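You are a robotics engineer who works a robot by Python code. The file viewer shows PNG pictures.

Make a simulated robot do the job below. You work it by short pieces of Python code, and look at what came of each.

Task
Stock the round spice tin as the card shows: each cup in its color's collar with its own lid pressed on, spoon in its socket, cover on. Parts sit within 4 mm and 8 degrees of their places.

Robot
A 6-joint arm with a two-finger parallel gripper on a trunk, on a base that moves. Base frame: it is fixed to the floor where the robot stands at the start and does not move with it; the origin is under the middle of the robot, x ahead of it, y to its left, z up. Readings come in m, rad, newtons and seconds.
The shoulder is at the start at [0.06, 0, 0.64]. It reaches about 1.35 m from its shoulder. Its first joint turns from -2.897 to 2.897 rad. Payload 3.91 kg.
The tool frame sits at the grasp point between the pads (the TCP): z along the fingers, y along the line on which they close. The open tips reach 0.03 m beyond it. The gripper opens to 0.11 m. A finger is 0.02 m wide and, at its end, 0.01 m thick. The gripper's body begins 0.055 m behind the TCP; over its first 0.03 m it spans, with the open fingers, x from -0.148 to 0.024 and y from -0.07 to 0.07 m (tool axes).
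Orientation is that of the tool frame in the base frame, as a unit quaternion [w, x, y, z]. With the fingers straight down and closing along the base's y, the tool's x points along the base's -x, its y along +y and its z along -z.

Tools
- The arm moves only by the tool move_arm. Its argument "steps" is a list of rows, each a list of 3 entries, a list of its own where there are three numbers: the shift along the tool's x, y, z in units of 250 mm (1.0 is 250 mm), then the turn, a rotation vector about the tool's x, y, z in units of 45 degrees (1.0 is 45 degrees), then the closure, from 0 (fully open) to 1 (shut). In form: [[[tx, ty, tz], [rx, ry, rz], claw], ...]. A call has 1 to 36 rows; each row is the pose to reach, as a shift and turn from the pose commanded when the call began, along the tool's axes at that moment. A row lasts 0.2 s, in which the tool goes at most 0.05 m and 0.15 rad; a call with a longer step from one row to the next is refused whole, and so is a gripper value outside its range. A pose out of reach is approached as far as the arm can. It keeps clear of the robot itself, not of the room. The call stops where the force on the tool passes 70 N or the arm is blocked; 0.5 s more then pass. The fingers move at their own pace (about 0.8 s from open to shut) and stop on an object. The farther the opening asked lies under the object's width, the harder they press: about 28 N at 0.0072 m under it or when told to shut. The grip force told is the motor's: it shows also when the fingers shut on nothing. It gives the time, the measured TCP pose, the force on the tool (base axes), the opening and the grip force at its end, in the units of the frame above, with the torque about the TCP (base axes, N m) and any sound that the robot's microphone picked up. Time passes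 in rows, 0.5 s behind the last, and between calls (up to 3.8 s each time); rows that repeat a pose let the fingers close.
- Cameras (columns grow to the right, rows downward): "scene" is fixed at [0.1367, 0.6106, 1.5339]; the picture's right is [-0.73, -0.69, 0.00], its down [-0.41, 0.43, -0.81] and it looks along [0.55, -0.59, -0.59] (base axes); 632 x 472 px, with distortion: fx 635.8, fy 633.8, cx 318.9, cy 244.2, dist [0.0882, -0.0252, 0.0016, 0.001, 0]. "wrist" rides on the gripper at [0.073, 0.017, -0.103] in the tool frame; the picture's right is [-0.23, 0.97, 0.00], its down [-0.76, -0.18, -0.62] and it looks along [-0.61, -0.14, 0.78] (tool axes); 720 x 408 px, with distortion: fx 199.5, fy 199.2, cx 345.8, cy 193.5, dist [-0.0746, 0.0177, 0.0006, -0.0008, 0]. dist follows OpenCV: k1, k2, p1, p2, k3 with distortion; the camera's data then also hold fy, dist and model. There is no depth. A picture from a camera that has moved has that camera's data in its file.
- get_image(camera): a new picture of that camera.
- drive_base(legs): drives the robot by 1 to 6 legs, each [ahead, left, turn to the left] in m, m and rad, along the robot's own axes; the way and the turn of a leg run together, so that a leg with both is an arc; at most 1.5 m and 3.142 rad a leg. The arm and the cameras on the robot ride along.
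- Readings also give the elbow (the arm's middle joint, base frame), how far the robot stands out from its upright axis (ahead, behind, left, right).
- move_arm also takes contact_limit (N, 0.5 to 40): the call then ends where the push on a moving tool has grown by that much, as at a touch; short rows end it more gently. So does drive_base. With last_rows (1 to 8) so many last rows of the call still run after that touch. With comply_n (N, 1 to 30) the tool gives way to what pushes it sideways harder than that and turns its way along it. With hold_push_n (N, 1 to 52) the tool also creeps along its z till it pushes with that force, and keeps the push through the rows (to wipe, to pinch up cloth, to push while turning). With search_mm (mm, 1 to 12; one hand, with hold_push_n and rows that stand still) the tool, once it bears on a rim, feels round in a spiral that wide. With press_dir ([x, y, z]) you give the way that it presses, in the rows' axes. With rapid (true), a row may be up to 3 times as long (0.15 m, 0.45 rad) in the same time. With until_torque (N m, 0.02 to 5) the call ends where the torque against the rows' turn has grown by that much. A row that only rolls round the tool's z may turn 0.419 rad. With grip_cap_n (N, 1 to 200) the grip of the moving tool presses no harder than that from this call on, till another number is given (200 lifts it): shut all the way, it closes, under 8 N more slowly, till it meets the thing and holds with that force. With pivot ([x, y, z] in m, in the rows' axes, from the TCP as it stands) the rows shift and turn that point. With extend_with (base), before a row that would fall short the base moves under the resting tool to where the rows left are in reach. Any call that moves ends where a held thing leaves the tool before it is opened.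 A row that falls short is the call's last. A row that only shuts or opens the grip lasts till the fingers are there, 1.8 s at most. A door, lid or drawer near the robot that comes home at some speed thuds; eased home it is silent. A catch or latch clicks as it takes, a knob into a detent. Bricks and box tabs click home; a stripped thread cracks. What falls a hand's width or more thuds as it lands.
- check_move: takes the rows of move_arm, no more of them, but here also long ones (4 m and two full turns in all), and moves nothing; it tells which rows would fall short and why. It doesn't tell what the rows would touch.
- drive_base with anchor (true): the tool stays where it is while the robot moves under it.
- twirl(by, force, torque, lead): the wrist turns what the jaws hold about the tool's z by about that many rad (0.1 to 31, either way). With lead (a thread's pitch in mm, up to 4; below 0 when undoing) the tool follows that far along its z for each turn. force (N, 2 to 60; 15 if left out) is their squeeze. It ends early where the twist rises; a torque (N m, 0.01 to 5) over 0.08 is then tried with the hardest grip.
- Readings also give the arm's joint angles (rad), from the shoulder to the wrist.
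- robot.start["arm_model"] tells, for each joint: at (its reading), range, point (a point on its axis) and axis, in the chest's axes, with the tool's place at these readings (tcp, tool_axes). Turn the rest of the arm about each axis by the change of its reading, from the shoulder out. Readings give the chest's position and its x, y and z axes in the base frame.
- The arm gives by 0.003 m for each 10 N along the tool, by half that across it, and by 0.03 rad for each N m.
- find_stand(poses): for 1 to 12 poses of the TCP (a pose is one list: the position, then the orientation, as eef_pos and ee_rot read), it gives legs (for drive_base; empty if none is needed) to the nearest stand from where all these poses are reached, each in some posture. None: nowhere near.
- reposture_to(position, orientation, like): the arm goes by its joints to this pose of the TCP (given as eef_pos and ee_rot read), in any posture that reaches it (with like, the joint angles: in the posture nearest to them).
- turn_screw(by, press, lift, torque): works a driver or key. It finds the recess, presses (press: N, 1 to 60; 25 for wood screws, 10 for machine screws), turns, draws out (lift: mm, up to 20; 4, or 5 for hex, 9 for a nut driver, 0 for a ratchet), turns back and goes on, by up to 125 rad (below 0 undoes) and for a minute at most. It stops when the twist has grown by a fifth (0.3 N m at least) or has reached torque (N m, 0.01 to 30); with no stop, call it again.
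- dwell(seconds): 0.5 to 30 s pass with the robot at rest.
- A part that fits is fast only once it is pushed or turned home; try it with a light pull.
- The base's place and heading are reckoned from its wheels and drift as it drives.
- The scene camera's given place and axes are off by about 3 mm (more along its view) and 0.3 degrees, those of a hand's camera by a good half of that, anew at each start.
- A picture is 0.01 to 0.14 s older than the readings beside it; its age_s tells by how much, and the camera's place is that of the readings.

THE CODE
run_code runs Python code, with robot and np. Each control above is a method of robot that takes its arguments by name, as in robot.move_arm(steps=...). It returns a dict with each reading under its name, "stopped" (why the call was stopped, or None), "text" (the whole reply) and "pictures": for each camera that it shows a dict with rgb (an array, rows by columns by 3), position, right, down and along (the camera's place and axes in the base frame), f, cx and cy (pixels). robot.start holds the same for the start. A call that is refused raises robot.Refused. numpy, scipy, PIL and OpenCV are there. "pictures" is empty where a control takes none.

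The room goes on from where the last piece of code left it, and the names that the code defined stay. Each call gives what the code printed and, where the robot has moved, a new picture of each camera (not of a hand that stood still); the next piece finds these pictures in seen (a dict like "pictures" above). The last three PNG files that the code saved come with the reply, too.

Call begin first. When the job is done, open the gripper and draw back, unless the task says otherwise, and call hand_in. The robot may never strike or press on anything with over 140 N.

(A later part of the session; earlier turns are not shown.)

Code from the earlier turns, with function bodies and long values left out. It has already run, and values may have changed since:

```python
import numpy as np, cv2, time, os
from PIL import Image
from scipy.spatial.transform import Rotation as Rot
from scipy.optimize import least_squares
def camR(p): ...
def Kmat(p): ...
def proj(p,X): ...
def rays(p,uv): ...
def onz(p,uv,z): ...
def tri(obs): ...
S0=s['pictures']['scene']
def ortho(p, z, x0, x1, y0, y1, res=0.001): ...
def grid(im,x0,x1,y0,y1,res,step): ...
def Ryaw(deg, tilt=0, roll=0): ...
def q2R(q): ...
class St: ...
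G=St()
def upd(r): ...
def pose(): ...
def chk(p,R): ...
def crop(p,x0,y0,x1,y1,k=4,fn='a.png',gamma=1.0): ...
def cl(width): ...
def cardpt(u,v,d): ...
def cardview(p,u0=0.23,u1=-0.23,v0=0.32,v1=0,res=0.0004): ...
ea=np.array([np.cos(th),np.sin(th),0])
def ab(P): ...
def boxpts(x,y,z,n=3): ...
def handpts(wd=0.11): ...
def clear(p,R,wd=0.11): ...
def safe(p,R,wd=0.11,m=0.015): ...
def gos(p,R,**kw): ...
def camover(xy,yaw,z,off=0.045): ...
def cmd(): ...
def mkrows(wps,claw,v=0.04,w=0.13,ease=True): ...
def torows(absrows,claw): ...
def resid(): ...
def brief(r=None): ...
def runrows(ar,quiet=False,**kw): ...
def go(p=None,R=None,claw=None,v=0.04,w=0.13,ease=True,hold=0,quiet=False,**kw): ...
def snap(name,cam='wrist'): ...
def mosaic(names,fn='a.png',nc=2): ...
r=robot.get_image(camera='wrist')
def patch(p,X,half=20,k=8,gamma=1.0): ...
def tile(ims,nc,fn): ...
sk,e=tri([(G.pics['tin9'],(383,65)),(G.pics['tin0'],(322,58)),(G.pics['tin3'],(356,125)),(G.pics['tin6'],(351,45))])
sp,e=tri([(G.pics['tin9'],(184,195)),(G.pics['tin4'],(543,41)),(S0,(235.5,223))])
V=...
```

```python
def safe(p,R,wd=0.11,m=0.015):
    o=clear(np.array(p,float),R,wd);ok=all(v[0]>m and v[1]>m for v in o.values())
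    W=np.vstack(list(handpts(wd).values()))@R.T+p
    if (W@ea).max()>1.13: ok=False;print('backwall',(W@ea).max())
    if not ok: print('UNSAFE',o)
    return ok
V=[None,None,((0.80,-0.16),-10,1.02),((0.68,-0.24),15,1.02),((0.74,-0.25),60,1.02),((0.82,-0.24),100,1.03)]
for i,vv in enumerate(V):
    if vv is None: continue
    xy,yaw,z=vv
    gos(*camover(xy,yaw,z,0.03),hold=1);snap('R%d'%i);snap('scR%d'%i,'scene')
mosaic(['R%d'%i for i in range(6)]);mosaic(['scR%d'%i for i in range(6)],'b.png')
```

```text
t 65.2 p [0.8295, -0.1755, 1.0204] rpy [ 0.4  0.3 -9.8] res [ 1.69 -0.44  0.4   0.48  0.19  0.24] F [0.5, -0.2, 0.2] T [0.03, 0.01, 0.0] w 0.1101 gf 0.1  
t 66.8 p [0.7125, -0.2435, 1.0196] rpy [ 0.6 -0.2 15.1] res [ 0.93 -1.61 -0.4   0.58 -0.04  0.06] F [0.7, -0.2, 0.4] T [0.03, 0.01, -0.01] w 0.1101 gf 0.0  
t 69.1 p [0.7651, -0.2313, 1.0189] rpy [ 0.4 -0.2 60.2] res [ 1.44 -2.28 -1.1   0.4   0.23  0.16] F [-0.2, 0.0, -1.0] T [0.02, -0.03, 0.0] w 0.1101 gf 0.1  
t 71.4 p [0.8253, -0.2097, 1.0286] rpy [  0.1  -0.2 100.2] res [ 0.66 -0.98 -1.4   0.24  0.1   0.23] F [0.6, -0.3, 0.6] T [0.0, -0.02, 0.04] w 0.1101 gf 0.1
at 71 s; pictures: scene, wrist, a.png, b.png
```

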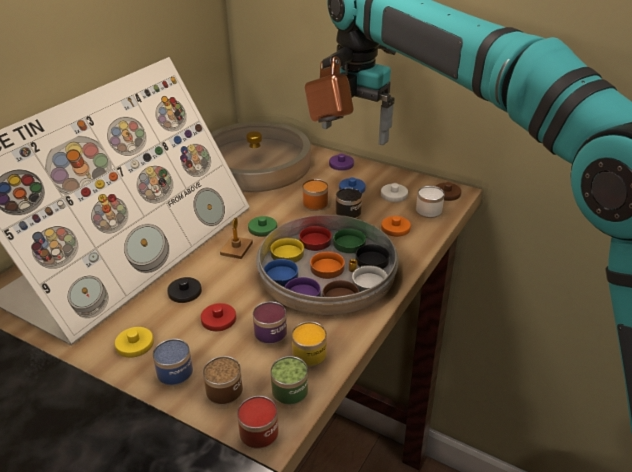

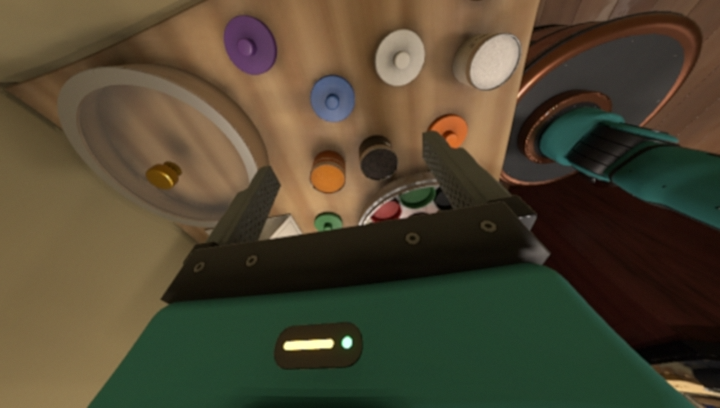

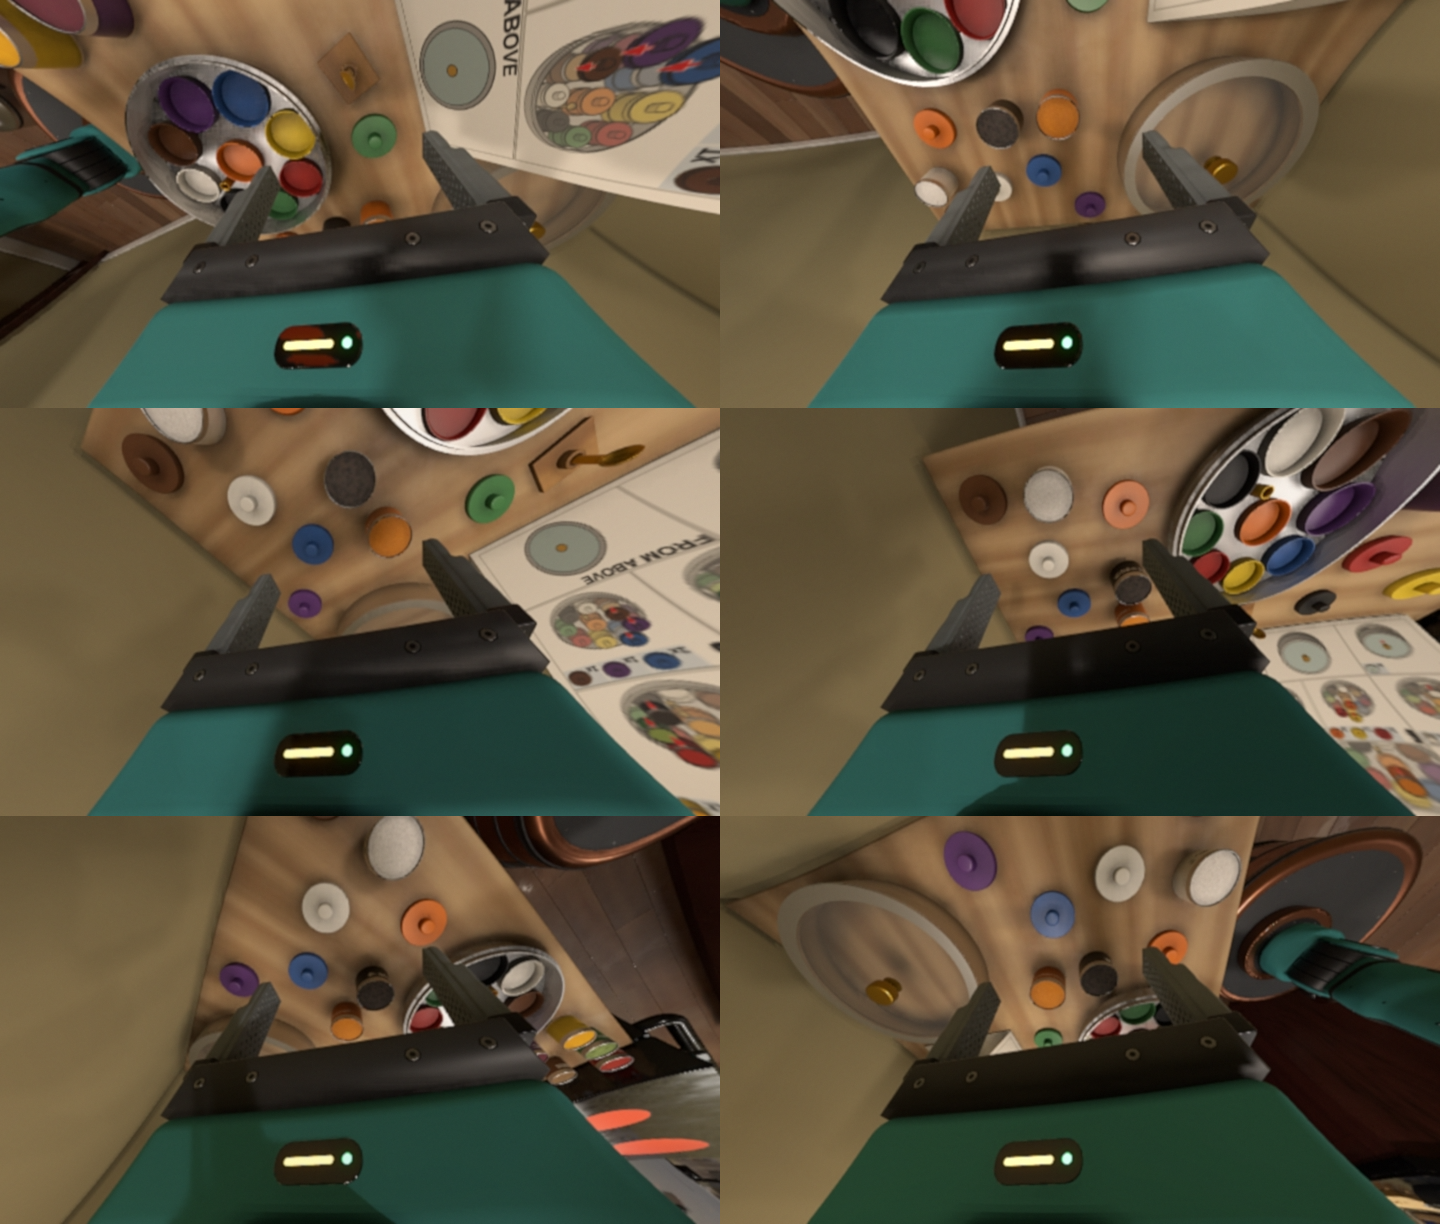

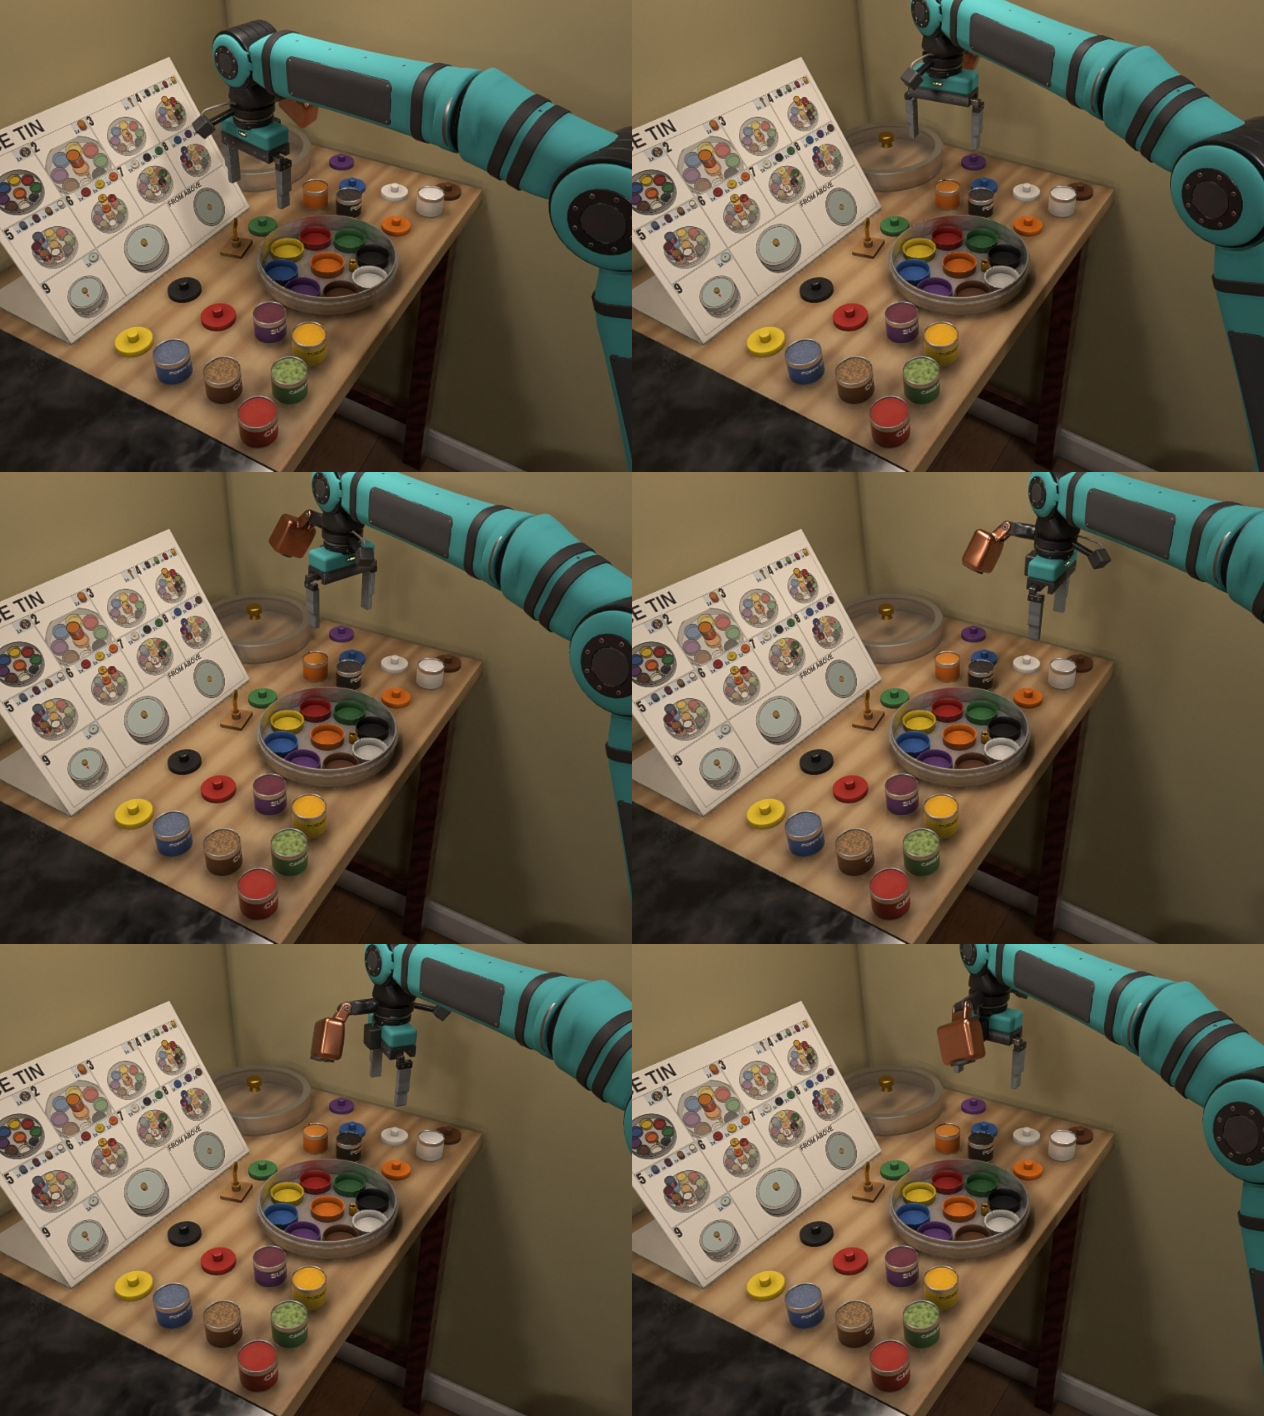

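```python
P=G.pics
print(tri([(S0,(289.5,370)),(P['L0'],(386,91)),(P['L2'],(296,40)),(P['L3'],(271,113))]))
print(tri([(S0,(349,195.5)),(P['R2'],(350,70)),(P['R1'],(277,127))]))
print('lidknob',tri([(S0,(394.5,185.5)),(P['R4'],(325,96)),(P['R3'],(328,156)),(P['R5'],(402,61))]))
print('card corner',tri([(S0,(249,208)),(P['R1'],(429,22)),(P['tin2'],(582,73)),(P['tin9'],(72,75))]))
print('collar',tri([(S0,(327.5,261)),(P['tin0'],(349.5,94.5)),(P['tin3'],(351,84)),(P['tin9'],(342,96.5))]))
print('coverknob',tri([(S0,(254,135)),(P['R1'],(503,170)),(P['R5'],(160,178))]))
crop(S0,130,290,340,460,6,'a.png')
crop(S0,245,205,410,325,8,'b.png')
```

```text
(array([0.5579, 0.2233, 0.9063]), [array([-2.3,  1.9]), array([2.7, 1.5]), array([-0.8,  3.7]), array([0.6, 2.5])])
(array([ 0.7814, -0.1509,  0.9105]), [array([-1.6,  0.6]), array([-1.1, -0.1]), array([-1.3,  1.3])])
lidknob (array([ 0.7628, -0.2643,  0.891 ]), [array([-1.7, -0. ]), array([ 1.9, -1.8]), array([-1.2,  0.7]), array([ 0.8, -0.7])])
card corner (array([ 0.9324, -0.0339,  0.8759]), [array([-2.7, -1.6]), array([-2.2,  1.6]), array([-6. ,  3.2]), array([2.6, 2. ])])
collar (array([ 0.6989, -0.0017,  0.8841]), [array([-2.4,  1.4]), array([-2.1,  3.2]), array([1.4, 5.3]), array([1.7, 2.4])])
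coverknob (array([ 1.0552, -0.1638,  0.9355]), [array([-2. ,  0.1]), array([-2. ,  3.7]), array([2.8, 0.2])])
at 71 s; pictures: a.png, b.png
```

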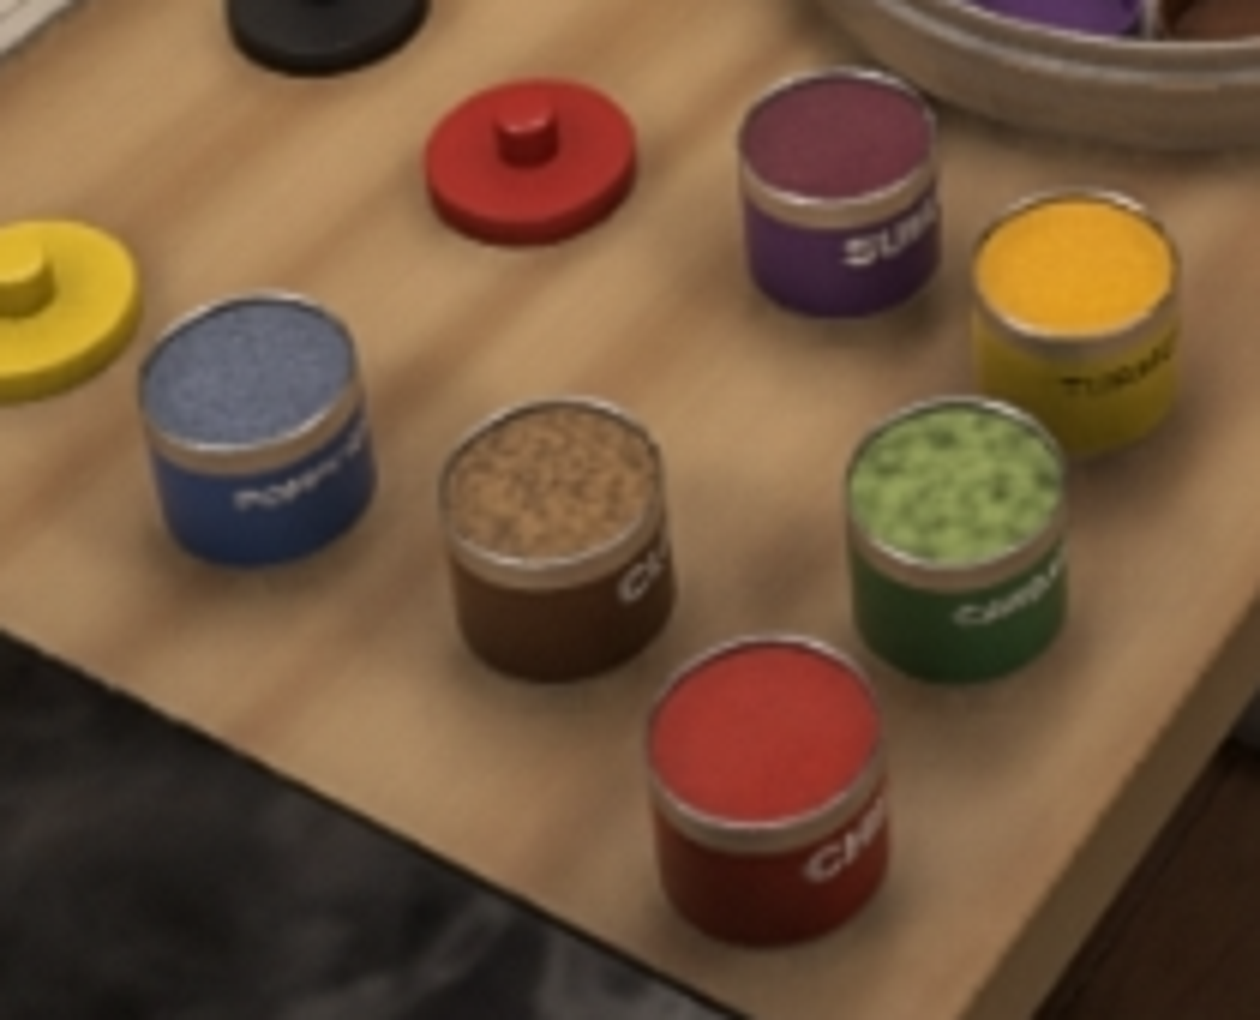

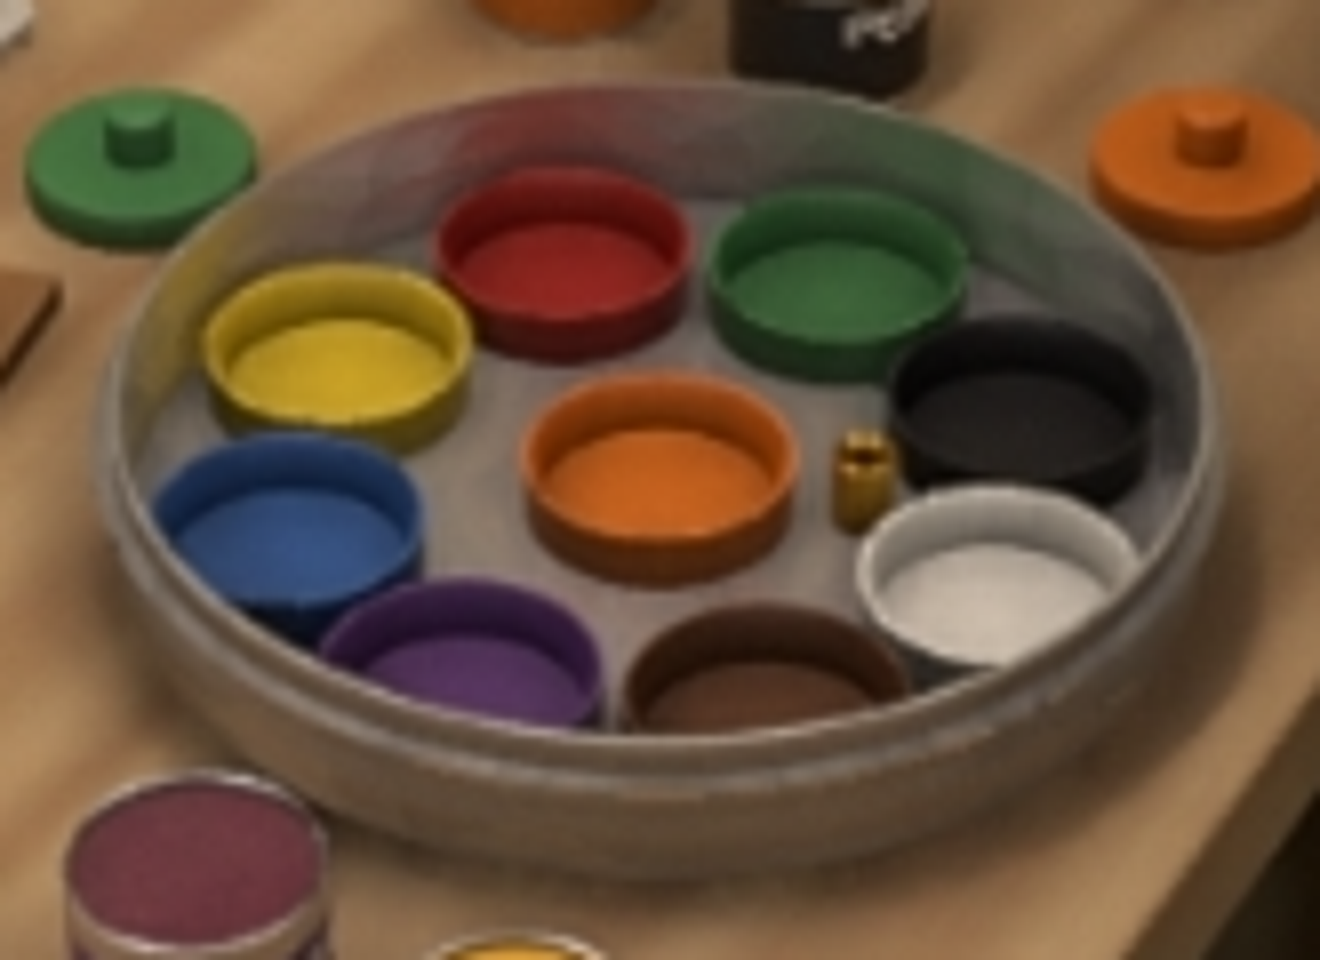

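```python
WN=[n for n in P if P[n]['f']<300]
A=np.array([np.r_[P[n]['R'].T@(P[n]['position']-P[n]['tcp']),(camR(P[n])@P[n]['R']).ravel()] for n in WN])
print(A.mean(0));print(A.std(0))
def orthon(M):
    U,S_,Vt=np.linalg.svd(M);return U@Vt
Rtc=orthon(A.mean(0)[3:].reshape(3,3)).T  # cam axes (columns) in tool frame
ttc=A.mean(0)[:3]
for n in WN:
    if 'cmd' in P[n]:
        Rw=orthon(camR(P[n])).T@Rtc.T;tw=P[n]['position']-Rw@ttc
        print(n,np.round((tw-P[n]['cmd'][0])*1000,2),np.round((P[n]['tcp']-P[n]['cmd'][0])*1000,2),np.round(np.degrees(Rot.from_matrix(Rw@P[n]['cmd'][1].T).as_rotvec()),2))
```

```text
[ 0.0723  0.017  -0.1039 -0.2269  0.9739  0.0001 -0.7618 -0.1774 -0.6231 -0.6068 -0.1414  0.7822]
[0.001  0.0009 0.0008 0.0015 0.0004 0.0018 0.0009 0.0011 0.0011 0.0012 0.0021 0.0009]
tin4 [-0.37 -0.29 -1.65] [ 0.94 -1.49 -0.3 ] [ 0.25  0.4  -0.01]
tin5 [ 1.2  -2.19  0.44] [ 1.2 -1.8  0.3] [ 0.2   0.27 -0.03]
tin6 [ 1.01 -1.51  0.94] [ 1.2  -0.44  0.1 ] [0.36 0.11 0.11]
tin7 [ 0.34 -1.9  -1.01] [ 0.06 -0.88  0.6 ] [0.28 0.1  0.25]
tin8 [ 0.27 -0.89  0.83] [ 0.48 -0.86  0.5 ] [0.24 0.3  0.06]
tin9 [ 0.92 -0.69 -0.44] [ 1.76 -2.08 -0.2 ] [0.28 0.54 0.36]
d0 [ 1.02 -0.54 -0.29] [ 1.86 -1.98 -0.1 ] [0.31 0.51 0.32]
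d1 [ 1.   -0.55 -0.4 ] [ 1.86 -1.98 -0.2 ] [0.31 0.51 0.33]
d2 [ 1.   -0.65 -0.3 ] [ 1.86 -1.98 -0.1 ] [0.31 0.51 0.33]
L0 [-0.86  0.93 -0.05] [ 0.36 -0.88  1.2 ] [0.19 0.38 0.17]
L1 [ 1.32 -1.31  1.3 ] [ 0.09 -0.52  0.1 ] [-0.07  0.08  0.25]
L2 [-1.42 -0.95  1.22] [ 0.33 -1.74  0.4 ] [0.4  0.3  0.25]
L3 [-1.18 -1.6   1.05] [-0.66 -1.92  1.5 ] [0.38 0.1  0.12]
L4 [-0.7  -0.46  0.33] [-0.26 -1.22 -0.1 ] [0.4  0.2  0.17]
L5 [-0.06 -1.36 -0.15] [-0.36 -2.02 -1.1 ] [0.46 0.14 0.26]
R0 [ 0.39 -1.8  -0.89] [ 0.8 -1.3 -1.1] [0.19 0.07 0.17]
R1 [-0.09 -3.3  -0.04] [ 1.14 -2.59 -1.  ] [ 0.43  0.16 -0.23]
R2 [0.47 0.25 0.23] [ 1.69 -0.44  0.4 ] [0.38 0.17 0.08]
R3 [ 0.91 -0.71 -0.41] [ 0.93 -1.61 -0.4 ] [ 0.58 -0.02 -0.03]
R4 [ 3.38 -2.47 -1.77] [ 1.44 -2.28 -1.1 ] [0.26 0.28 0.14]
R5 [ 0.73 -0.75 -1.85] [ 0.66 -0.98 -1.4 ] [0.26 0.2  0.12]
at 71 s; pictures: none, as the robot has not moved
```

```python
def campose2tool(p):
    Rw=orthon(camR(p)).T@Rtc.T;return p['position']-Rw@ttc,Rw
def fitD(res):
    # res: list of (cmd,resid); true=D*cmd about current cmd point
    pc=G.cmd[0]
    def f(x):
        o=[]
        for (p,R),e in res:
            o.append((x[:3]+np.cross(np.radians(x[3:]),(p-pc)*1000)-e[:3])/0.7);o.append((x[3:]-e[3:])/0.15)
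        return np.concatenate(o)
    so=least_squares(f,np.zeros(6));r=f(so.x).reshape(-1,6)
    return so.x,r.std(0)*[.7,.7,.7,.15,.15,.15]
res=[]
for n in WN:
    if 'cmd' in P[n] and n[0]!='d':
        p=P[n];tw,Rw=campose2tool(p)
        res.append((p['cmd'],np.r_[((tw+p['tcp'])/2-p['cmd'][0])*1000,np.degrees(Rot.from_matrix(Rw@p['cmd'][1].T).as_rotvec()+Rot.from_matrix(p['R']@p['cmd'][1].T).as_rotvec())/2]))
x,sd=fitD(res);print(x,sd)
def applyD(x,c,pc):
    Rd=Rot.from_rotvec(np.radians(x[3:])).as_matrix()
    return (pc+x[:3]/1000+Rd@(c[0]-pc),Rd@c[1])
pc=G.cmd[0].copy()
for n in P:
    if 'cmd' in P[n]: P[n]['cmd']=applyD(x,P[n]['cmd'],pc)
G.cmd=applyD(x,G.cmd,pc);G.res=[];brief()
def prior(p):
    tw,Rw=campose2tool(p)
    ts=[tw,p['tcp']];ws=[1/.7**2,1/.65**2];Rs=[Rw,p['R']];wr=[1/.07**2,1/.09**2]
    if p.get('cmd') is not None: ts.append(p['cmd'][0]);ws.append(1/.4**2);Rs.append(p['cmd'][1]);wr.append(1/.13**2)
    ws=np.array(ws);t=(np.array(ts)*ws[:,None]).sum(0)/ws.sum()
    R=Rot.from_matrix(np.array(Rs)).mean(weights=wr).as_matrix()
    return t,R,ws.sum()**-.5,np.sum(wr)**-.5
G.he=np.zeros(6);G.sc=np.zeros(6)
def mkcam(p,he=None,dv=None,sc=None):
    q=dict(p)
    if p['f']>300:
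        sc=G.sc if sc is None else sc
        Rc=Rot.from_rotvec(np.radians(sc[3:])).as_matrix()@orthon(camR(S0)).T;q['position']=S0['position']+sc[:3]/1000
    else:
        he=G.he if he is None else he
        if 'prior' not in p: p['prior']=prior(p)
        t,R=p['prior'][:2]
        dv=p.get('dv',np.zeros(6)) if dv is None else dv
        t=t+dv[:3]/1000;R=Rot.from_rotvec(np.radians(dv[3:])).as_matrix()@R
        q['position']=t+R@(ttc+he[:3]/1000);Rc=R@Rot.from_rotvec(np.radians(he[3:])).as_matrix()@Rtc
        q['tool']=(t,R)
    q['right'],q['down'],q['along']=Rc.T
    return q
P['S0']=S0
OBS=[[('S0',(289.5,370)),('L0',(386,91)),('L2',(296,40)),('L3',(271,113))],
[('S0',(349,195.5)),('R2',(350,70)),('R1',(277,127))],
[('S0',(394.5,185.5)),('R4',(325,96)),('R3',(328,156)),('R5',(402,61))],
[('S0',(249,208)),('R1',(429,22)),('tin2',(582,73)),('tin9',(72,75))],
[('S0',(327.5,262.5)),('tin0',(349.5,95.5)),('tin3',(351,85)),('tin9',(342,97.5)),('tin6',(345,94)),('tin8',(343,85))],
[('S0',(254,135)),('R1',(503,170)),('R5',(160,178))],
[('S0',(353,261)),('tin9',(384.5,66)),('tin0',(322,58)),('tin3',(356,128)),('tin6',(351,45)),('tin8',(385,96))]]
def f(x):
    o=[x[:3]/2,x[3:6]/.2,x[6:9]/3,x[9:12]/.3]
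    for i,ob in enumerate(OBS):
        for n,uv in ob: o.append((proj(mkcam(P[n],x[:6],None,x[6:12]),x[12+3*i:15+3*i])[0]-uv)/0.8)
    return np.concatenate(o)
x0=np.r_[np.zeros(12),np.concatenate([tri([(P[n],uv) for n,uv in ob])[0] for ob in OBS])]
so=least_squares(f,x0,x_scale='jac');print(so.x[:12]);print(so.x[12:].reshape(-1,3));print(np.round(so.fun[12:]*.8,1))
G.he=so.x[:6].copy();G.sc=so.x[6:12].copy()
```

```text
[ 1.0821 -1.1448 -1.4579  0.2647  0.1912  0.1318] [0.6071 0.7761 0.6524 0.1558 0.1221 0.1194]
t 71.4 p [0.8253, -0.2097, 1.0286] rpy [  0.1  -0.2 100.2] res [-0.42  0.16  0.06 -0.03 -0.09  0.1 ] F [0.6, -0.3, 0.6] T [0.0, -0.02, 0.04] w 0.1101 gf 0.1  
[-2.5423  0.3158  0.1429  0.1142 -0.0324 -0.1631 -0.6134  1.6836  0.3736  0.0677 -0.137   0.2401]
[[ 0.5603  0.2234  0.907 ]
 [ 0.7851 -0.1511  0.9099]
 [ 0.7643 -0.2616  0.8924]
 [ 0.9354 -0.0331  0.8749]
 [ 0.6998 -0.0001  0.8844]
 [ 1.0584 -0.1605  0.9348]
 [ 0.6653 -0.0242  0.892 ]]
[ 0.1  0.4  0.7  0.9 -0.7  0.6  0.7 -0.3  0.4  0.3  0.4 -0.1  0.1  0.4  0.3 -0.2  0.3 -0.8  0.5  0.6 -0.4  0.  -0.4 -1.4 -0.  -0.2 -1.2 -1.5 -0.5 -0.4  0.1
 -0.  -0.4 -0.1 -0.1 -0.4 -0.   1.  -0.2 -0.6  0.4 -0.2 -0.6  0.8  0.8  1.5  1.1 -0.3 -0.1  0.2  0.5  0.1 -0.4  0.2 -0.1 -0.3 -0.3 -0.  -0.2  0.2]
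at 71 s; pictures: none, as the robot has not moved
```

```python
from scipy.ndimage import map_coordinates, gaussian_filter
from scipy.sparse import lil_matrix
COL=['orange','black','green','red','yellow','blue','purple','brown','white']
Sc=mkcam(S0)
cuppx=dict(orange=(315.5,187),black=(349,195.5),white=(431,194),purple=(269.5,313.5),yellow=(309.3,334.5),blue=(171.5,352.5),brown=(222,370),green=(289,370),red=(257.5,411.5))
lidpx=dict(green=(262.3,219.5),orange=(396,219),white=(394.5,185.5),blue=(352,180),purple=(341.5,155.5),brown=(448.5,184.5),black=(183,283),red=(217.3,310),yellow=(132.3,334.5))
colpx=dict(orange=(660,458),yellow=(340,345),red=(563,243),green=(838,262),black=(1022,398),white=(1000,572),brown=(768,695),purple=(461,672),blue=(287,520))
OB={}
for c in COL:
    OB['cup_'+c]=dict(xy=onz(Sc,cuppx[c],0.9085)[0,:2],cls='cup')
    OB['lid_'+c]=dict(xy=onz(Sc,lidpx[c],0.892)[0,:2],cls='lid')
    OB['col_'+c]=dict(xy=onz(Sc,(245+colpx[c][0]/8-.44,205+colpx[c][1]/8-.44),0.8865)[0,:2],cls='col')
CL=dict(cup=np.array([0.024,0.871,0.9085]),lid=np.array([0.0265,0.871,0.879]),col=np.array([0.028,0.873,0.887]))
for k,v in OB.items(): print(k,v['xy'])
MASK0=np.zeros((408,720),np.uint8)
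cv2.fillPoly(MASK0,[np.array([(60,408),(150,305),(158,295),(190,240),(203,237),(232,195),(258,164),(273,162),(284,182),(264,232),(448,205),(420,158),(420,129),(438,127),(452,143),(466,145),(510,193),(522,193),(540,214),(536,228),(553,256),(720,408)])],1)
def silh(cam,xy,r,z0,z1,n=48):
    # returns 3d pts on the silhouette: angle, which z
    a=np.arange(n)*2*np.pi/n
    d=np.c_[np.cos(a),np.sin(a)]
    facing=((cam['position'][:2]-(xy+r*d))*d).sum(1)>0
    return a,np.where(facing,0,1)
def cyl(xy,c,a,top): return np.c_[xy[0]+c[0]*np.cos(a),xy[1]+c[0]*np.sin(a),np.where(top,c[2],c[1])]
def infov(cam,X):
    c=(X-cam['position'])@camR(cam).T
    return (c[:,2]>0.02)&(np.hypot(c[:,0],c[:,1])<2.3*c[:,2])
def overlay(name,k=2,obs=None,box=None,extra=()):
    cam=mkcam(P[name]);im=cv2.resize(cam['rgb'],None,fx=k,fy=k,interpolation=cv2.INTER_CUBIC)
    def draw(X,col):
        ok=infov(cam,X)
        for u,v in proj(cam,X)[ok]:
            if abs(u)<3000 and abs(v)<3000: cv2.circle(im,(int(round((u+.5)*k-.5)),int(round((v+.5)*k-.5))),1,col,-1)
    for n,o in OB.items():
        if obs is not None and n not in obs: continue
        c=o.get('c',CL[o['cls']]);a,top=silh(cam,o['xy'],*c);draw(cyl(o['xy'],c,a,top),(0,255,255))
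    for X in extra: draw(np.atleast_2d(X),(255,0,255))
    if box: im=im[box[1]*k:box[3]*k,box[0]*k:box[2]*k]
    return im
Image.fromarray(overlay('S0',3,box=(100,130,490,460))).save('a.png')
tile([overlay(n,2,box=(0,0,720,260)) for n in ['tin0','L0','R3']],1,'b.png')
```

```text
cup_orange [ 0.8539 -0.1324]
lid_orange [ 0.6905 -0.1709]
col_orange [0.6998 0.0011]
cup_black [ 0.7877 -0.1529]
lid_black [0.8229 0.201 ]
col_black [ 0.6585 -0.0662]
cup_green [0.5602 0.2244]
lid_green [ 0.8645 -0.0048]
col_green [ 0.7191 -0.0766]
cup_red [0.5403 0.2973]
lid_red [0.7345 0.2043]
col_red [ 0.7677 -0.0407]
cup_yellow [0.5866 0.1594]
lid_yellow [0.7821 0.319 ]
col_yellow [0.7763 0.0191]
cup_blue [0.6977 0.3102]
lid_blue [ 0.8388 -0.2206]
col_blue [0.7411 0.0683]
cup_purple [0.6583 0.1681]
lid_purple [ 0.9213 -0.2816]
col_purple [0.6816 0.078 ]
cup_brown [0.624  0.2841]
lid_brown [ 0.6906 -0.3354]
col_brown [0.6332 0.0419]
cup_white [ 0.6804 -0.2606]
lid_white [ 0.7647 -0.2612]
col_white [ 0.6247 -0.0184]
at 71 s; pictures: a.png, b.png
```

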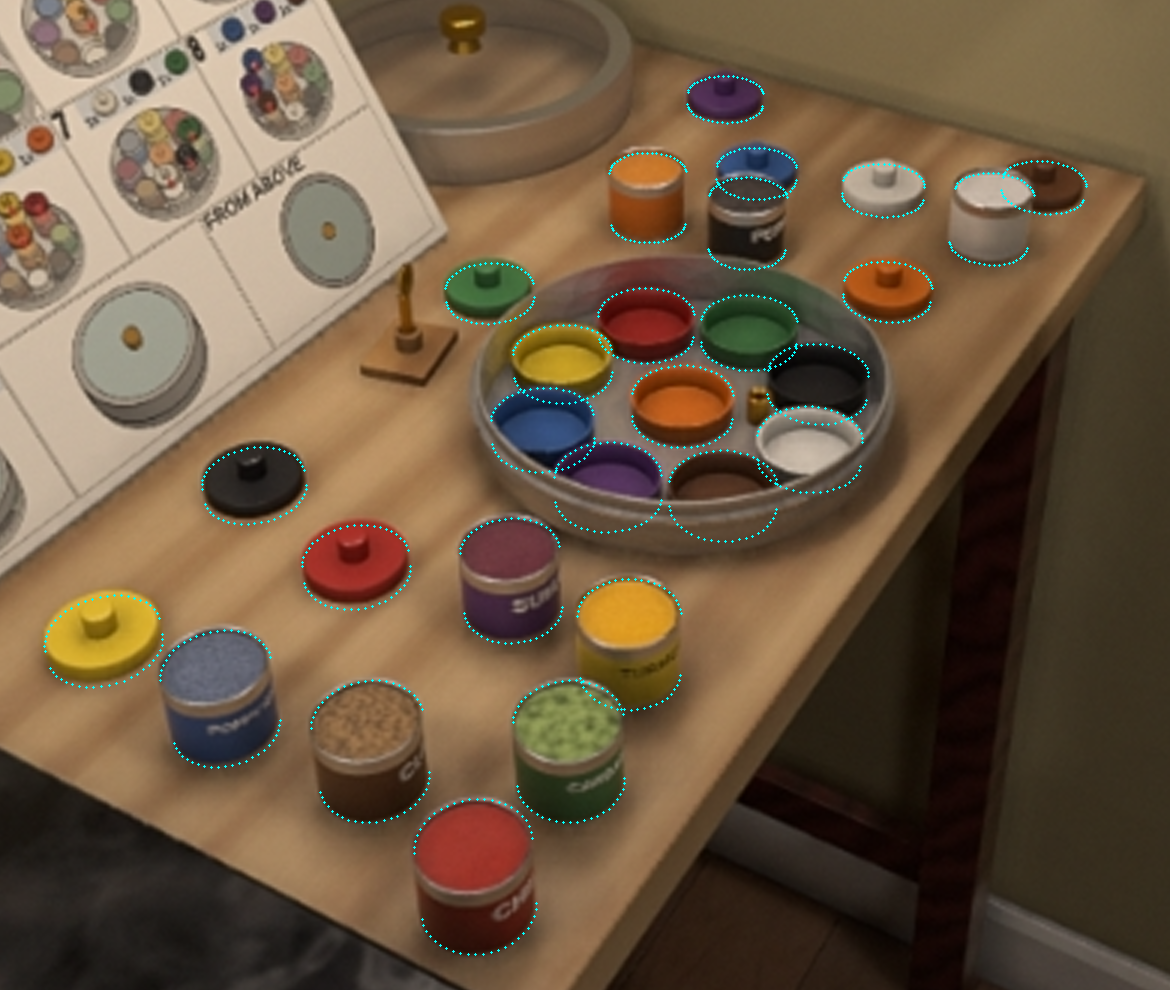

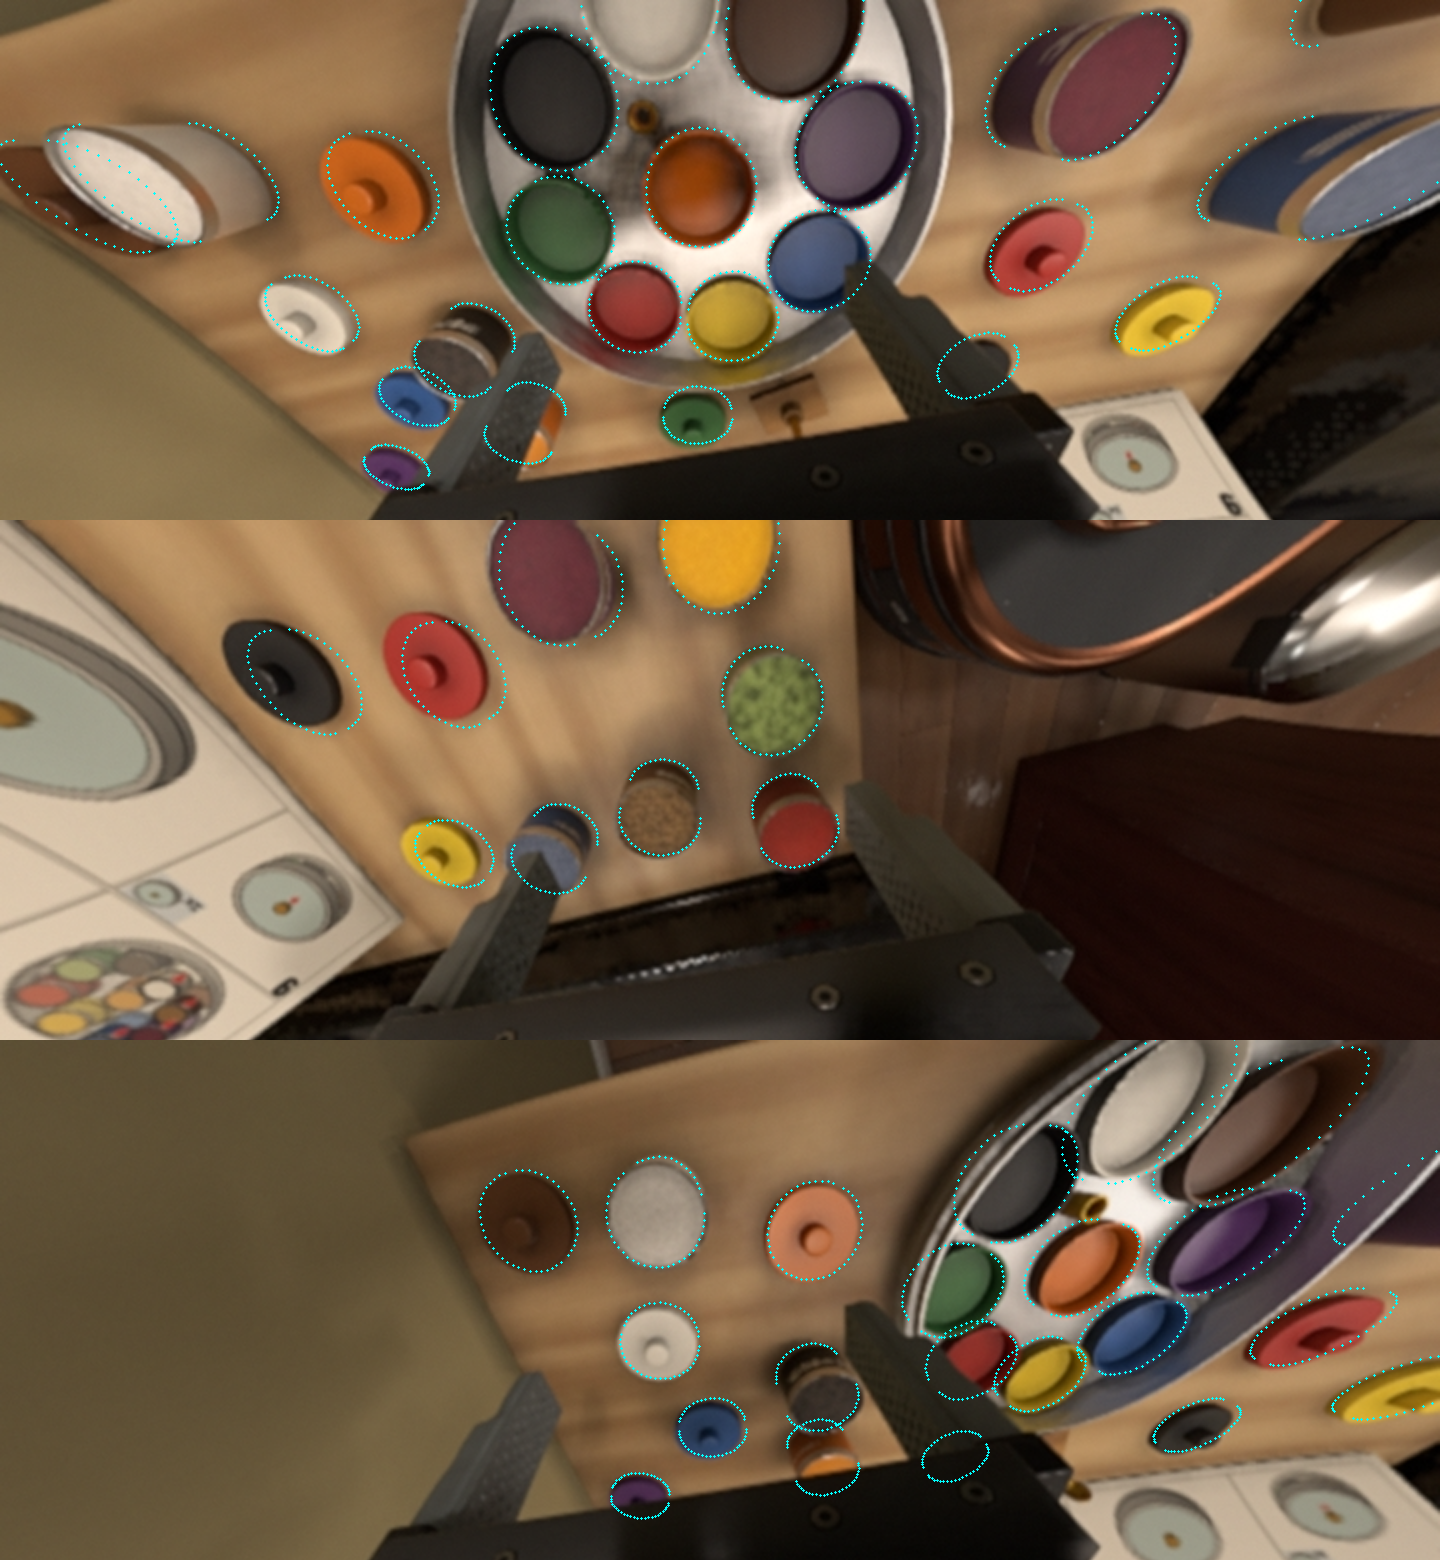

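```python
TIN=dict(xy=np.array([0.6998,0.001]),r=0.117,z=0.912)
def lab(p):
    if 'lab' not in p:
        L=cv2.cvtColor(p['rgb'].astype(np.float32)/255,cv2.COLOR_RGB2Lab);p['lab']=cv2.GaussianBlur(L,(0,0),0.6)
    return p['lab']
def occl(cam,X,skip,margin=0.002):
    C=cam['position'];occ=np.zeros(len(X),bool)
    for n,o in OB.items():
        if n==skip: continue
        r,z0,z1=o.get('c',CL[o['cls']])
        for z in np.linspace(z0,z1,4):
            t=(z-X[:,2])/(C[2]-X[:,2]);Q=X[:,:2]+(C[:2]-X[:,:2])*t[:,None]
            occ|=(t>0)&(np.linalg.norm(Q-o['xy'],axis=1)<r+margin)
    t=(TIN['z']-X[:,2])/(C[2]-X[:,2]);Q=X[:,:2]+(C[:2]-X[:,:2])*t[:,None]
    d0=np.linalg.norm(X[:,:2]-TIN['xy'],axis=1);d1=np.linalg.norm(Q-TIN['xy'],axis=1)
    occ|=(t>0)&np.where(d0<TIN['r'],d1>TIN['r']-0.005,d1<TIN['r']+0.008)
    return occ
def edges(p,uv,nrm,rng,mask=None):
    L=lab(p);ts=np.arange(-rng-1,rng+1.01,0.25)
    U=uv[:,None,:]+nrm[:,None,:]*ts[None,:,None]
    H,W=L.shape[:2]
    ok=(U[...,0].min(1)>1)&(U[...,0].max(1)<W-2)&(U[...,1].min(1)>1)&(U[...,1].max(1)<H-2)
    if mask is not None: ok&=map_coordinates(mask,[U[...,1],U[...,0]],order=0,mode='nearest').max(1)==0
    pr=np.stack([map_coordinates(L[...,c],[U[...,1],U[...,0]],order=1,mode='nearest') for c in range(3)],-1)
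    g=np.linalg.norm(pr[:,4:]-pr[:,:-4],axis=-1);tt=ts[2:-2]
    g=gaussian_filter(g,(0,1.5))
    i=np.argmax(g*np.exp(-0.5*(tt/(1.5*rng))**2),1);ii=np.arange(len(uv))
    for _ in range(4):
        i=np.clip(i,1,len(tt)-2);i=i+(g[ii,i+1]>g[ii,i]).astype(int)-(g[ii,i-1]>g[ii,i]).astype(int)
    ok&=(i>0)&(i<len(tt)-1);i=np.clip(i,1,len(tt)-2)
    a,b,c=g[ii,i-1],g[ii,i],g[ii,i+1];t=tt[i]+0.25*np.clip(0.5*(a-c)/(a-2*b+c-1e-9),-1,1)
    return uv+nrm*t[:,None],b,ok&(b>3.5)
def measure(name,objs,rng,maxang=55):
    p=P[name];cam=mkcam(p);out=[]
    for n in objs:
        o=OB[n];c=o.get('c',CL[o['cls']]);a,top=silh(cam,o['xy'],*c);X=cyl(o['xy'],c,a,top)
        ok=infov(cam,X)&~occl(cam,X,n)
        v=X-cam['position']
        if p['f']<300: ok&=np.hypot(v[:,0],v[:,1])<np.tan(np.radians(maxang))*abs(v[:,2])
        if ok.sum()<6: continue
        uv=proj(cam,X);tg=proj(cam,cyl(o['xy'],c,a+0.01,top))-uv;tg/=np.linalg.norm(tg,axis=1)[:,None];nr=np.c_[tg[:,1],-tg[:,0]]
        rad=proj(cam,cyl(o['xy'],c+[0.001,0,0],a,top))-uv;nr*=np.sign((nr*rad).sum(1))[:,None]
        e,b,ok2=edges(p,uv,nr,rng,p.get('mask',MASK0) if p['f']<300 else None);ok&=ok2
        if ok.sum()>=6: out.append((n,a[ok],top[ok],e[ok],nr[ok],np.minimum(b[ok]/10,1)))
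    return out
def BA(views,objs,rng,free_he=True,free_cl=True,free_dv=True,verbose=True):
    M={v:measure(v,objs,rng) for v in views};views=[v for v in views if M[v]]
    cls=list(CL);oi={n:i for i,n in enumerate(objs)};n0=14;n1=n0+3*len(cls);n2=n1+2*len(objs)
    x0=np.r_[G.he,G.sc,G.eb,np.concatenate([CL[c] for c in cls])*1000,np.concatenate([OB[n]['xy'] for n in objs])*1000,np.concatenate([P[v].get('dv',np.zeros(6)) for v in views])]
    D={}
    for v in views:
        m=M[v];D[v]=(np.concatenate([[oi[t[0]]]*len(t[1]) for t in m]),np.concatenate([[cls.index(OB[t[0]]['cls'])]*len(t[1]) for t in m]))+tuple(np.concatenate([t[k] for t in m]) for k in range(1,6))
    def fv(x,j):
        v=views[j];o,c,a,top,e,nr,w=D[v];C=x[n0:n1].reshape(-1,3)[c]/1000;xy=x[n1:n2].reshape(-1,2)[o]/1000
        X=np.c_[xy[:,0]+C[:,0]*np.cos(a),xy[:,1]+C[:,0]*np.sin(a),np.where(top,C[:,2],C[:,1])]
        cam=mkcam(P[v],x[:6],x[n2+6*j:n2+6*j+6],x[6:12])
        return (((proj(cam,X)-e)*nr).sum(1)+x[12+(v.startswith(('S','sc')))])*w
    pm=x0.copy();ps=np.full(len(x0),20.)
    if free_he: pm[:14]=0;ps[:14]=[2,2,2,.2,.2,.2,3,3,4,.3,.3,.3,.3,.3]
    else: ps[:14]=1e-3
    if not free_cl: ps[n0:n1]=1e-3
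    for j,v in enumerate(views):
        pm[n2+6*j:n2+6*j+6]=0
        pr=P[v].get('prior',(0,0,1,1));ps[n2+6*j:n2+6*j+6]=([pr[2]*1.2]*3+[pr[3]*1.2]*3) if free_dv else 1e-3
    x=x0.copy();sig=1.0
    for it in range(4):
        H=np.diag(1/ps**2);g=(x-pm)/ps**2;rr=[]
        for j,v in enumerate(views):
            r=fv(x,j);rr.append(r);w=1/(1+(r/(0.15*rng+0.15))**2)/sig**2
            idx=list(range(n1))+[n1+2*k+d for k in np.unique(D[v][0]) for d in(0,1)]+list(range(n2+6*j,n2+6*j+6))
            J=np.zeros((len(r),len(idx)))
            for k,i in enumerate(idx):
                xx=x.copy();xx[i]+=1e-3;J[:,k]=(fv(xx,j)-r)/1e-3
            H[np.ix_(idx,idx)]+=J.T@(J*w[:,None]);g[idx]+=J.T@(r*w)
        x-=np.linalg.solve(H,g)
    sd=np.sqrt(np.diag(np.linalg.inv(H)))
    G.he=x[:6].copy();G.sc=x[6:12].copy();G.eb=x[12:14].copy()
    for i,c in enumerate(cls): CL[c]=x[n0+3*i:n0+3*i+3]/1000
    for n,i in oi.items(): OB[n]['xy']=x[n1+2*i:n1+2*i+2]/1000;OB[n]['sd']=sd[n1+2*i:n1+2*i+2]
    for j,v in enumerate(views): P[v]['dv']=x[n2+6*j:n2+6*j+6].copy()
    rr=np.concatenate(rr)
    if verbose: print(rng,len(rr),'med',np.median(abs(rr)).round(3),'he',G.he.round(2),'sc',G.sc.round(2),G.eb.round(2),{c:(CL[c]*1000).round(1) for c in CL})
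    return sd
G.eb=np.zeros(2)
for c in COL:
    OB['lid_'+c]['xy']=onz(Sc,np.array(lidpx[c])+[0,-0.5],0.894)[0,:2]
CL['lid']=np.array([0.0255,0.874,0.882]);CL['cup']=np.array([0.024,0.874,0.911]);CL['col']=np.array([0.0275,0.876,0.889])
VIEWS=['S0','w1']+['tin%d'%i for i in range(9)]+['d1']+['L%d'%i for i in range(6)]+['R%d'%i for i in range(6)]
t0=time.time()
for rng in [7,6,4,3,2,2,1.5]: sd=BA(VIEWS,list(OB),rng)
print(time.time()-t0,sd[:23].round(2))
for k,v in OB.items(): print(k,v['xy'],v['sd'].round(2))
for v in VIEWS: print(v,P[v]['dv'].round(2))
tile([overlay(n,2,box=(0,0,720,260)) for n in ['tin0','L0','R3']],1,'b.png')
Image.fromarray(overlay('S0',3,box=(100,130,490,460))).save('a.png')
```

```text
7 11587 med 0.283 he [-2.25  0.67  0.71  0.07 -0.14  0.18] sc [ 3.95 -1.27  1.83  0.25 -0.16 -0.01] [-0.3  -0.07] {'cup': array([ 23.4, 875.1, 912.9]), 'lid': array([ 25.9, 874.4, 881.9]), 'col': array([ 27.8, 876.6, 890.2])}
6 11827 med 0.251 he [-2.25  0.74  0.55  0.08 -0.15  0.17] sc [ 3.89 -1.62  1.31  0.25 -0.2  -0.01] [-0.29 -0.14] {'cup': array([ 23.4, 875.3, 913.1]), 'lid': array([ 26.2, 873.9, 882.1]), 'col': array([ 27.8, 876.7, 890.3])}
4 11893 med 0.221 he [-2.23  0.77  0.47  0.09 -0.15  0.17] sc [ 4.03 -1.6   0.93  0.24 -0.21 -0.02] [-0.26 -0.13] {'cup': array([ 23.5, 875.6, 913.1]), 'lid': array([ 26.2, 873.5, 882.2]), 'col': array([ 27.7, 876.5, 890.2])}
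3 11903 med 0.206 he [-2.29  0.79  0.4   0.09 -0.14  0.17] sc [ 4.1  -1.55  0.66  0.23 -0.22 -0.02] [-0.26 -0.13] {'cup': array([ 23.5, 875.7, 913. ]), 'lid': array([ 26.2, 873.2, 882.2]), 'col': array([ 27.7, 876.5, 890.2])}
2 11922 med 0.192 he [-2.3   0.81  0.4   0.09 -0.14  0.18] sc [ 4.03 -1.59  0.61  0.23 -0.22 -0.02] [-0.26 -0.12] {'cup': array([ 23.6, 875.9, 912.9]), 'lid': array([ 26.2, 873.1, 882.2]), 'col': array([ 27.7, 876.5, 890. ])}
2 11907 med 0.191 he [-2.31  0.81  0.41  0.09 -0.14  0.18] sc [ 3.99 -1.58  0.64  0.23 -0.22 -0.02] [-0.26 -0.12] {'cup': array([ 23.6, 875.9, 912.9]), 'lid': array([ 26.2, 873.1, 882.2]), 'col': array([ 27.7, 876.5, 890. ])}
1.5 11845 med 0.183 he [-2.32  0.83  0.45  0.09 -0.14  0.18] sc [ 3.86 -1.59  0.78  0.24 -0.22 -0.02] [-0.27 -0.13] {'cup': array([ 23.7, 875.9, 912.8]), 'lid': array([ 26.2, 873.1, 882.1]), 'col': array([ 27.7, 876.4, 889.9])}
33.608797550201416 [0.18 0.14 1.76 0.02 0.04 0.04 1.1  0.8  2.09 0.05 0.07 0.05 0.05 0.06 0.08 1.78 1.78 0.08 1.78 1.78 0.06 1.78 1.78]
cup_orange [ 0.8527 -0.132 ] [0.26 0.27]
lid_orange [ 0.6914 -0.1732] [0.19 0.21]
col_orange [0.7    0.0002] [0.12 0.12]
cup_black [ 0.7861 -0.1516] [0.18 0.18]
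lid_black [0.8281 0.1955] [0.21 0.2 ]
col_black [ 0.6588 -0.0662] [0.14 0.15]
cup_green [0.561  0.2244] [0.25 0.27]
lid_green [ 0.8681 -0.0091] [0.19 0.17]
col_green [ 0.7177 -0.0759] [0.14 0.14]
cup_red [0.5416 0.297 ] [0.26 0.29]
lid_red [0.7396 0.1993] [0.18 0.17]
col_red [ 0.7666 -0.0412] [0.13 0.13]
cup_yellow [0.5876 0.1589] [0.22 0.22]
lid_yellow [0.7876 0.314 ] [0.26 0.26]
col_yellow [0.7766 0.0179] [0.14 0.13]
cup_blue [0.6996 0.3083] [0.24 0.25]
lid_blue [ 0.8394 -0.2239] [0.21 0.21]
col_blue [0.7415 0.0667] [0.13 0.13]
cup_purple [0.6596 0.1673] [0.16 0.17]
lid_purple [ 0.9206 -0.2831] [0.29 0.28]
col_purple [0.6823 0.0765] [0.13 0.14]
cup_brown [0.625  0.2837] [0.25 0.25]
lid_brown [ 0.6912 -0.3352] [0.32 0.39]
col_brown [0.6337 0.0416] [0.14 0.14]
cup_white [ 0.6796 -0.2597] [0.26 0.26]
lid_white [ 0.7643 -0.2625] [0.22 0.23]
col_white [ 0.6236 -0.0184] [0.18 0.17]
S0 [0. 0. 0. 0. 0. 0.]
w1 [ 1.11  0.69  0.26  0.01 -0.04 -0.05]
tin0 [ 0.59  0.07 -0.42 -0.03 -0.02 -0.03]
tin1 [ 0.3   0.41 -0.57 -0.01 -0.   -0.01]
tin2 [ 0.25 -0.56 -0.01 -0.01 -0.01  0.01]
tin3 [ 0.19 -0.32  0.1   0.03  0.03  0.04]
tin4 [-0.8  -0.    0.06 -0.01  0.05  0.01]
tin5 [-0.1   0.2   0.04 -0.02  0.   -0.07]
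tin6 [ 0.18 -0.39  0.38 -0.01  0.01 -0.02]
tin7 [ 0.36 -0.42  0.33 -0.02 -0.03  0.01]
tin8 [ 0.02 -0.22  0.22  0.   -0.01 -0.03]
d1 [ 0.37  0.1  -0.08  0.01 -0.02  0.01]
L0 [-0.56  0.64 -0.28  0.03  0.07  0.01]
L1 [ 0.01 -0.06 -0.01  0.02  0.03  0.01]
L2 [-0.03 -0.43 -0.06 -0.03  0.    0.01]
L3 [ 0.01 -0.23  0.08 -0.02 -0.    0.03]
L4 [-0.15  0.48  0.31  0.02  0.03 -0.  ]
L5 [ 0.06  0.04 -0.28  0.01 -0.03  0.01]
R0 [-0.07 -0.01 -0.4  -0.   -0.03 -0.02]
R1 [ 0.23 -0.42  0.31 -0.04 -0.01  0.  ]
R2 [-0.38  0.57  0.02  0.06  0.01  0.05]
R3 [ 0.01  0.21 -0.03 -0.    0.02  0.03]
R4 [-0.32 -0.13 -0.3  -0.03  0.03 -0.01]
R5 [ 0.09 -0.06 -0.06  0.    0.01 -0.01]
at 71 s; pictures: b.png, a.png
```

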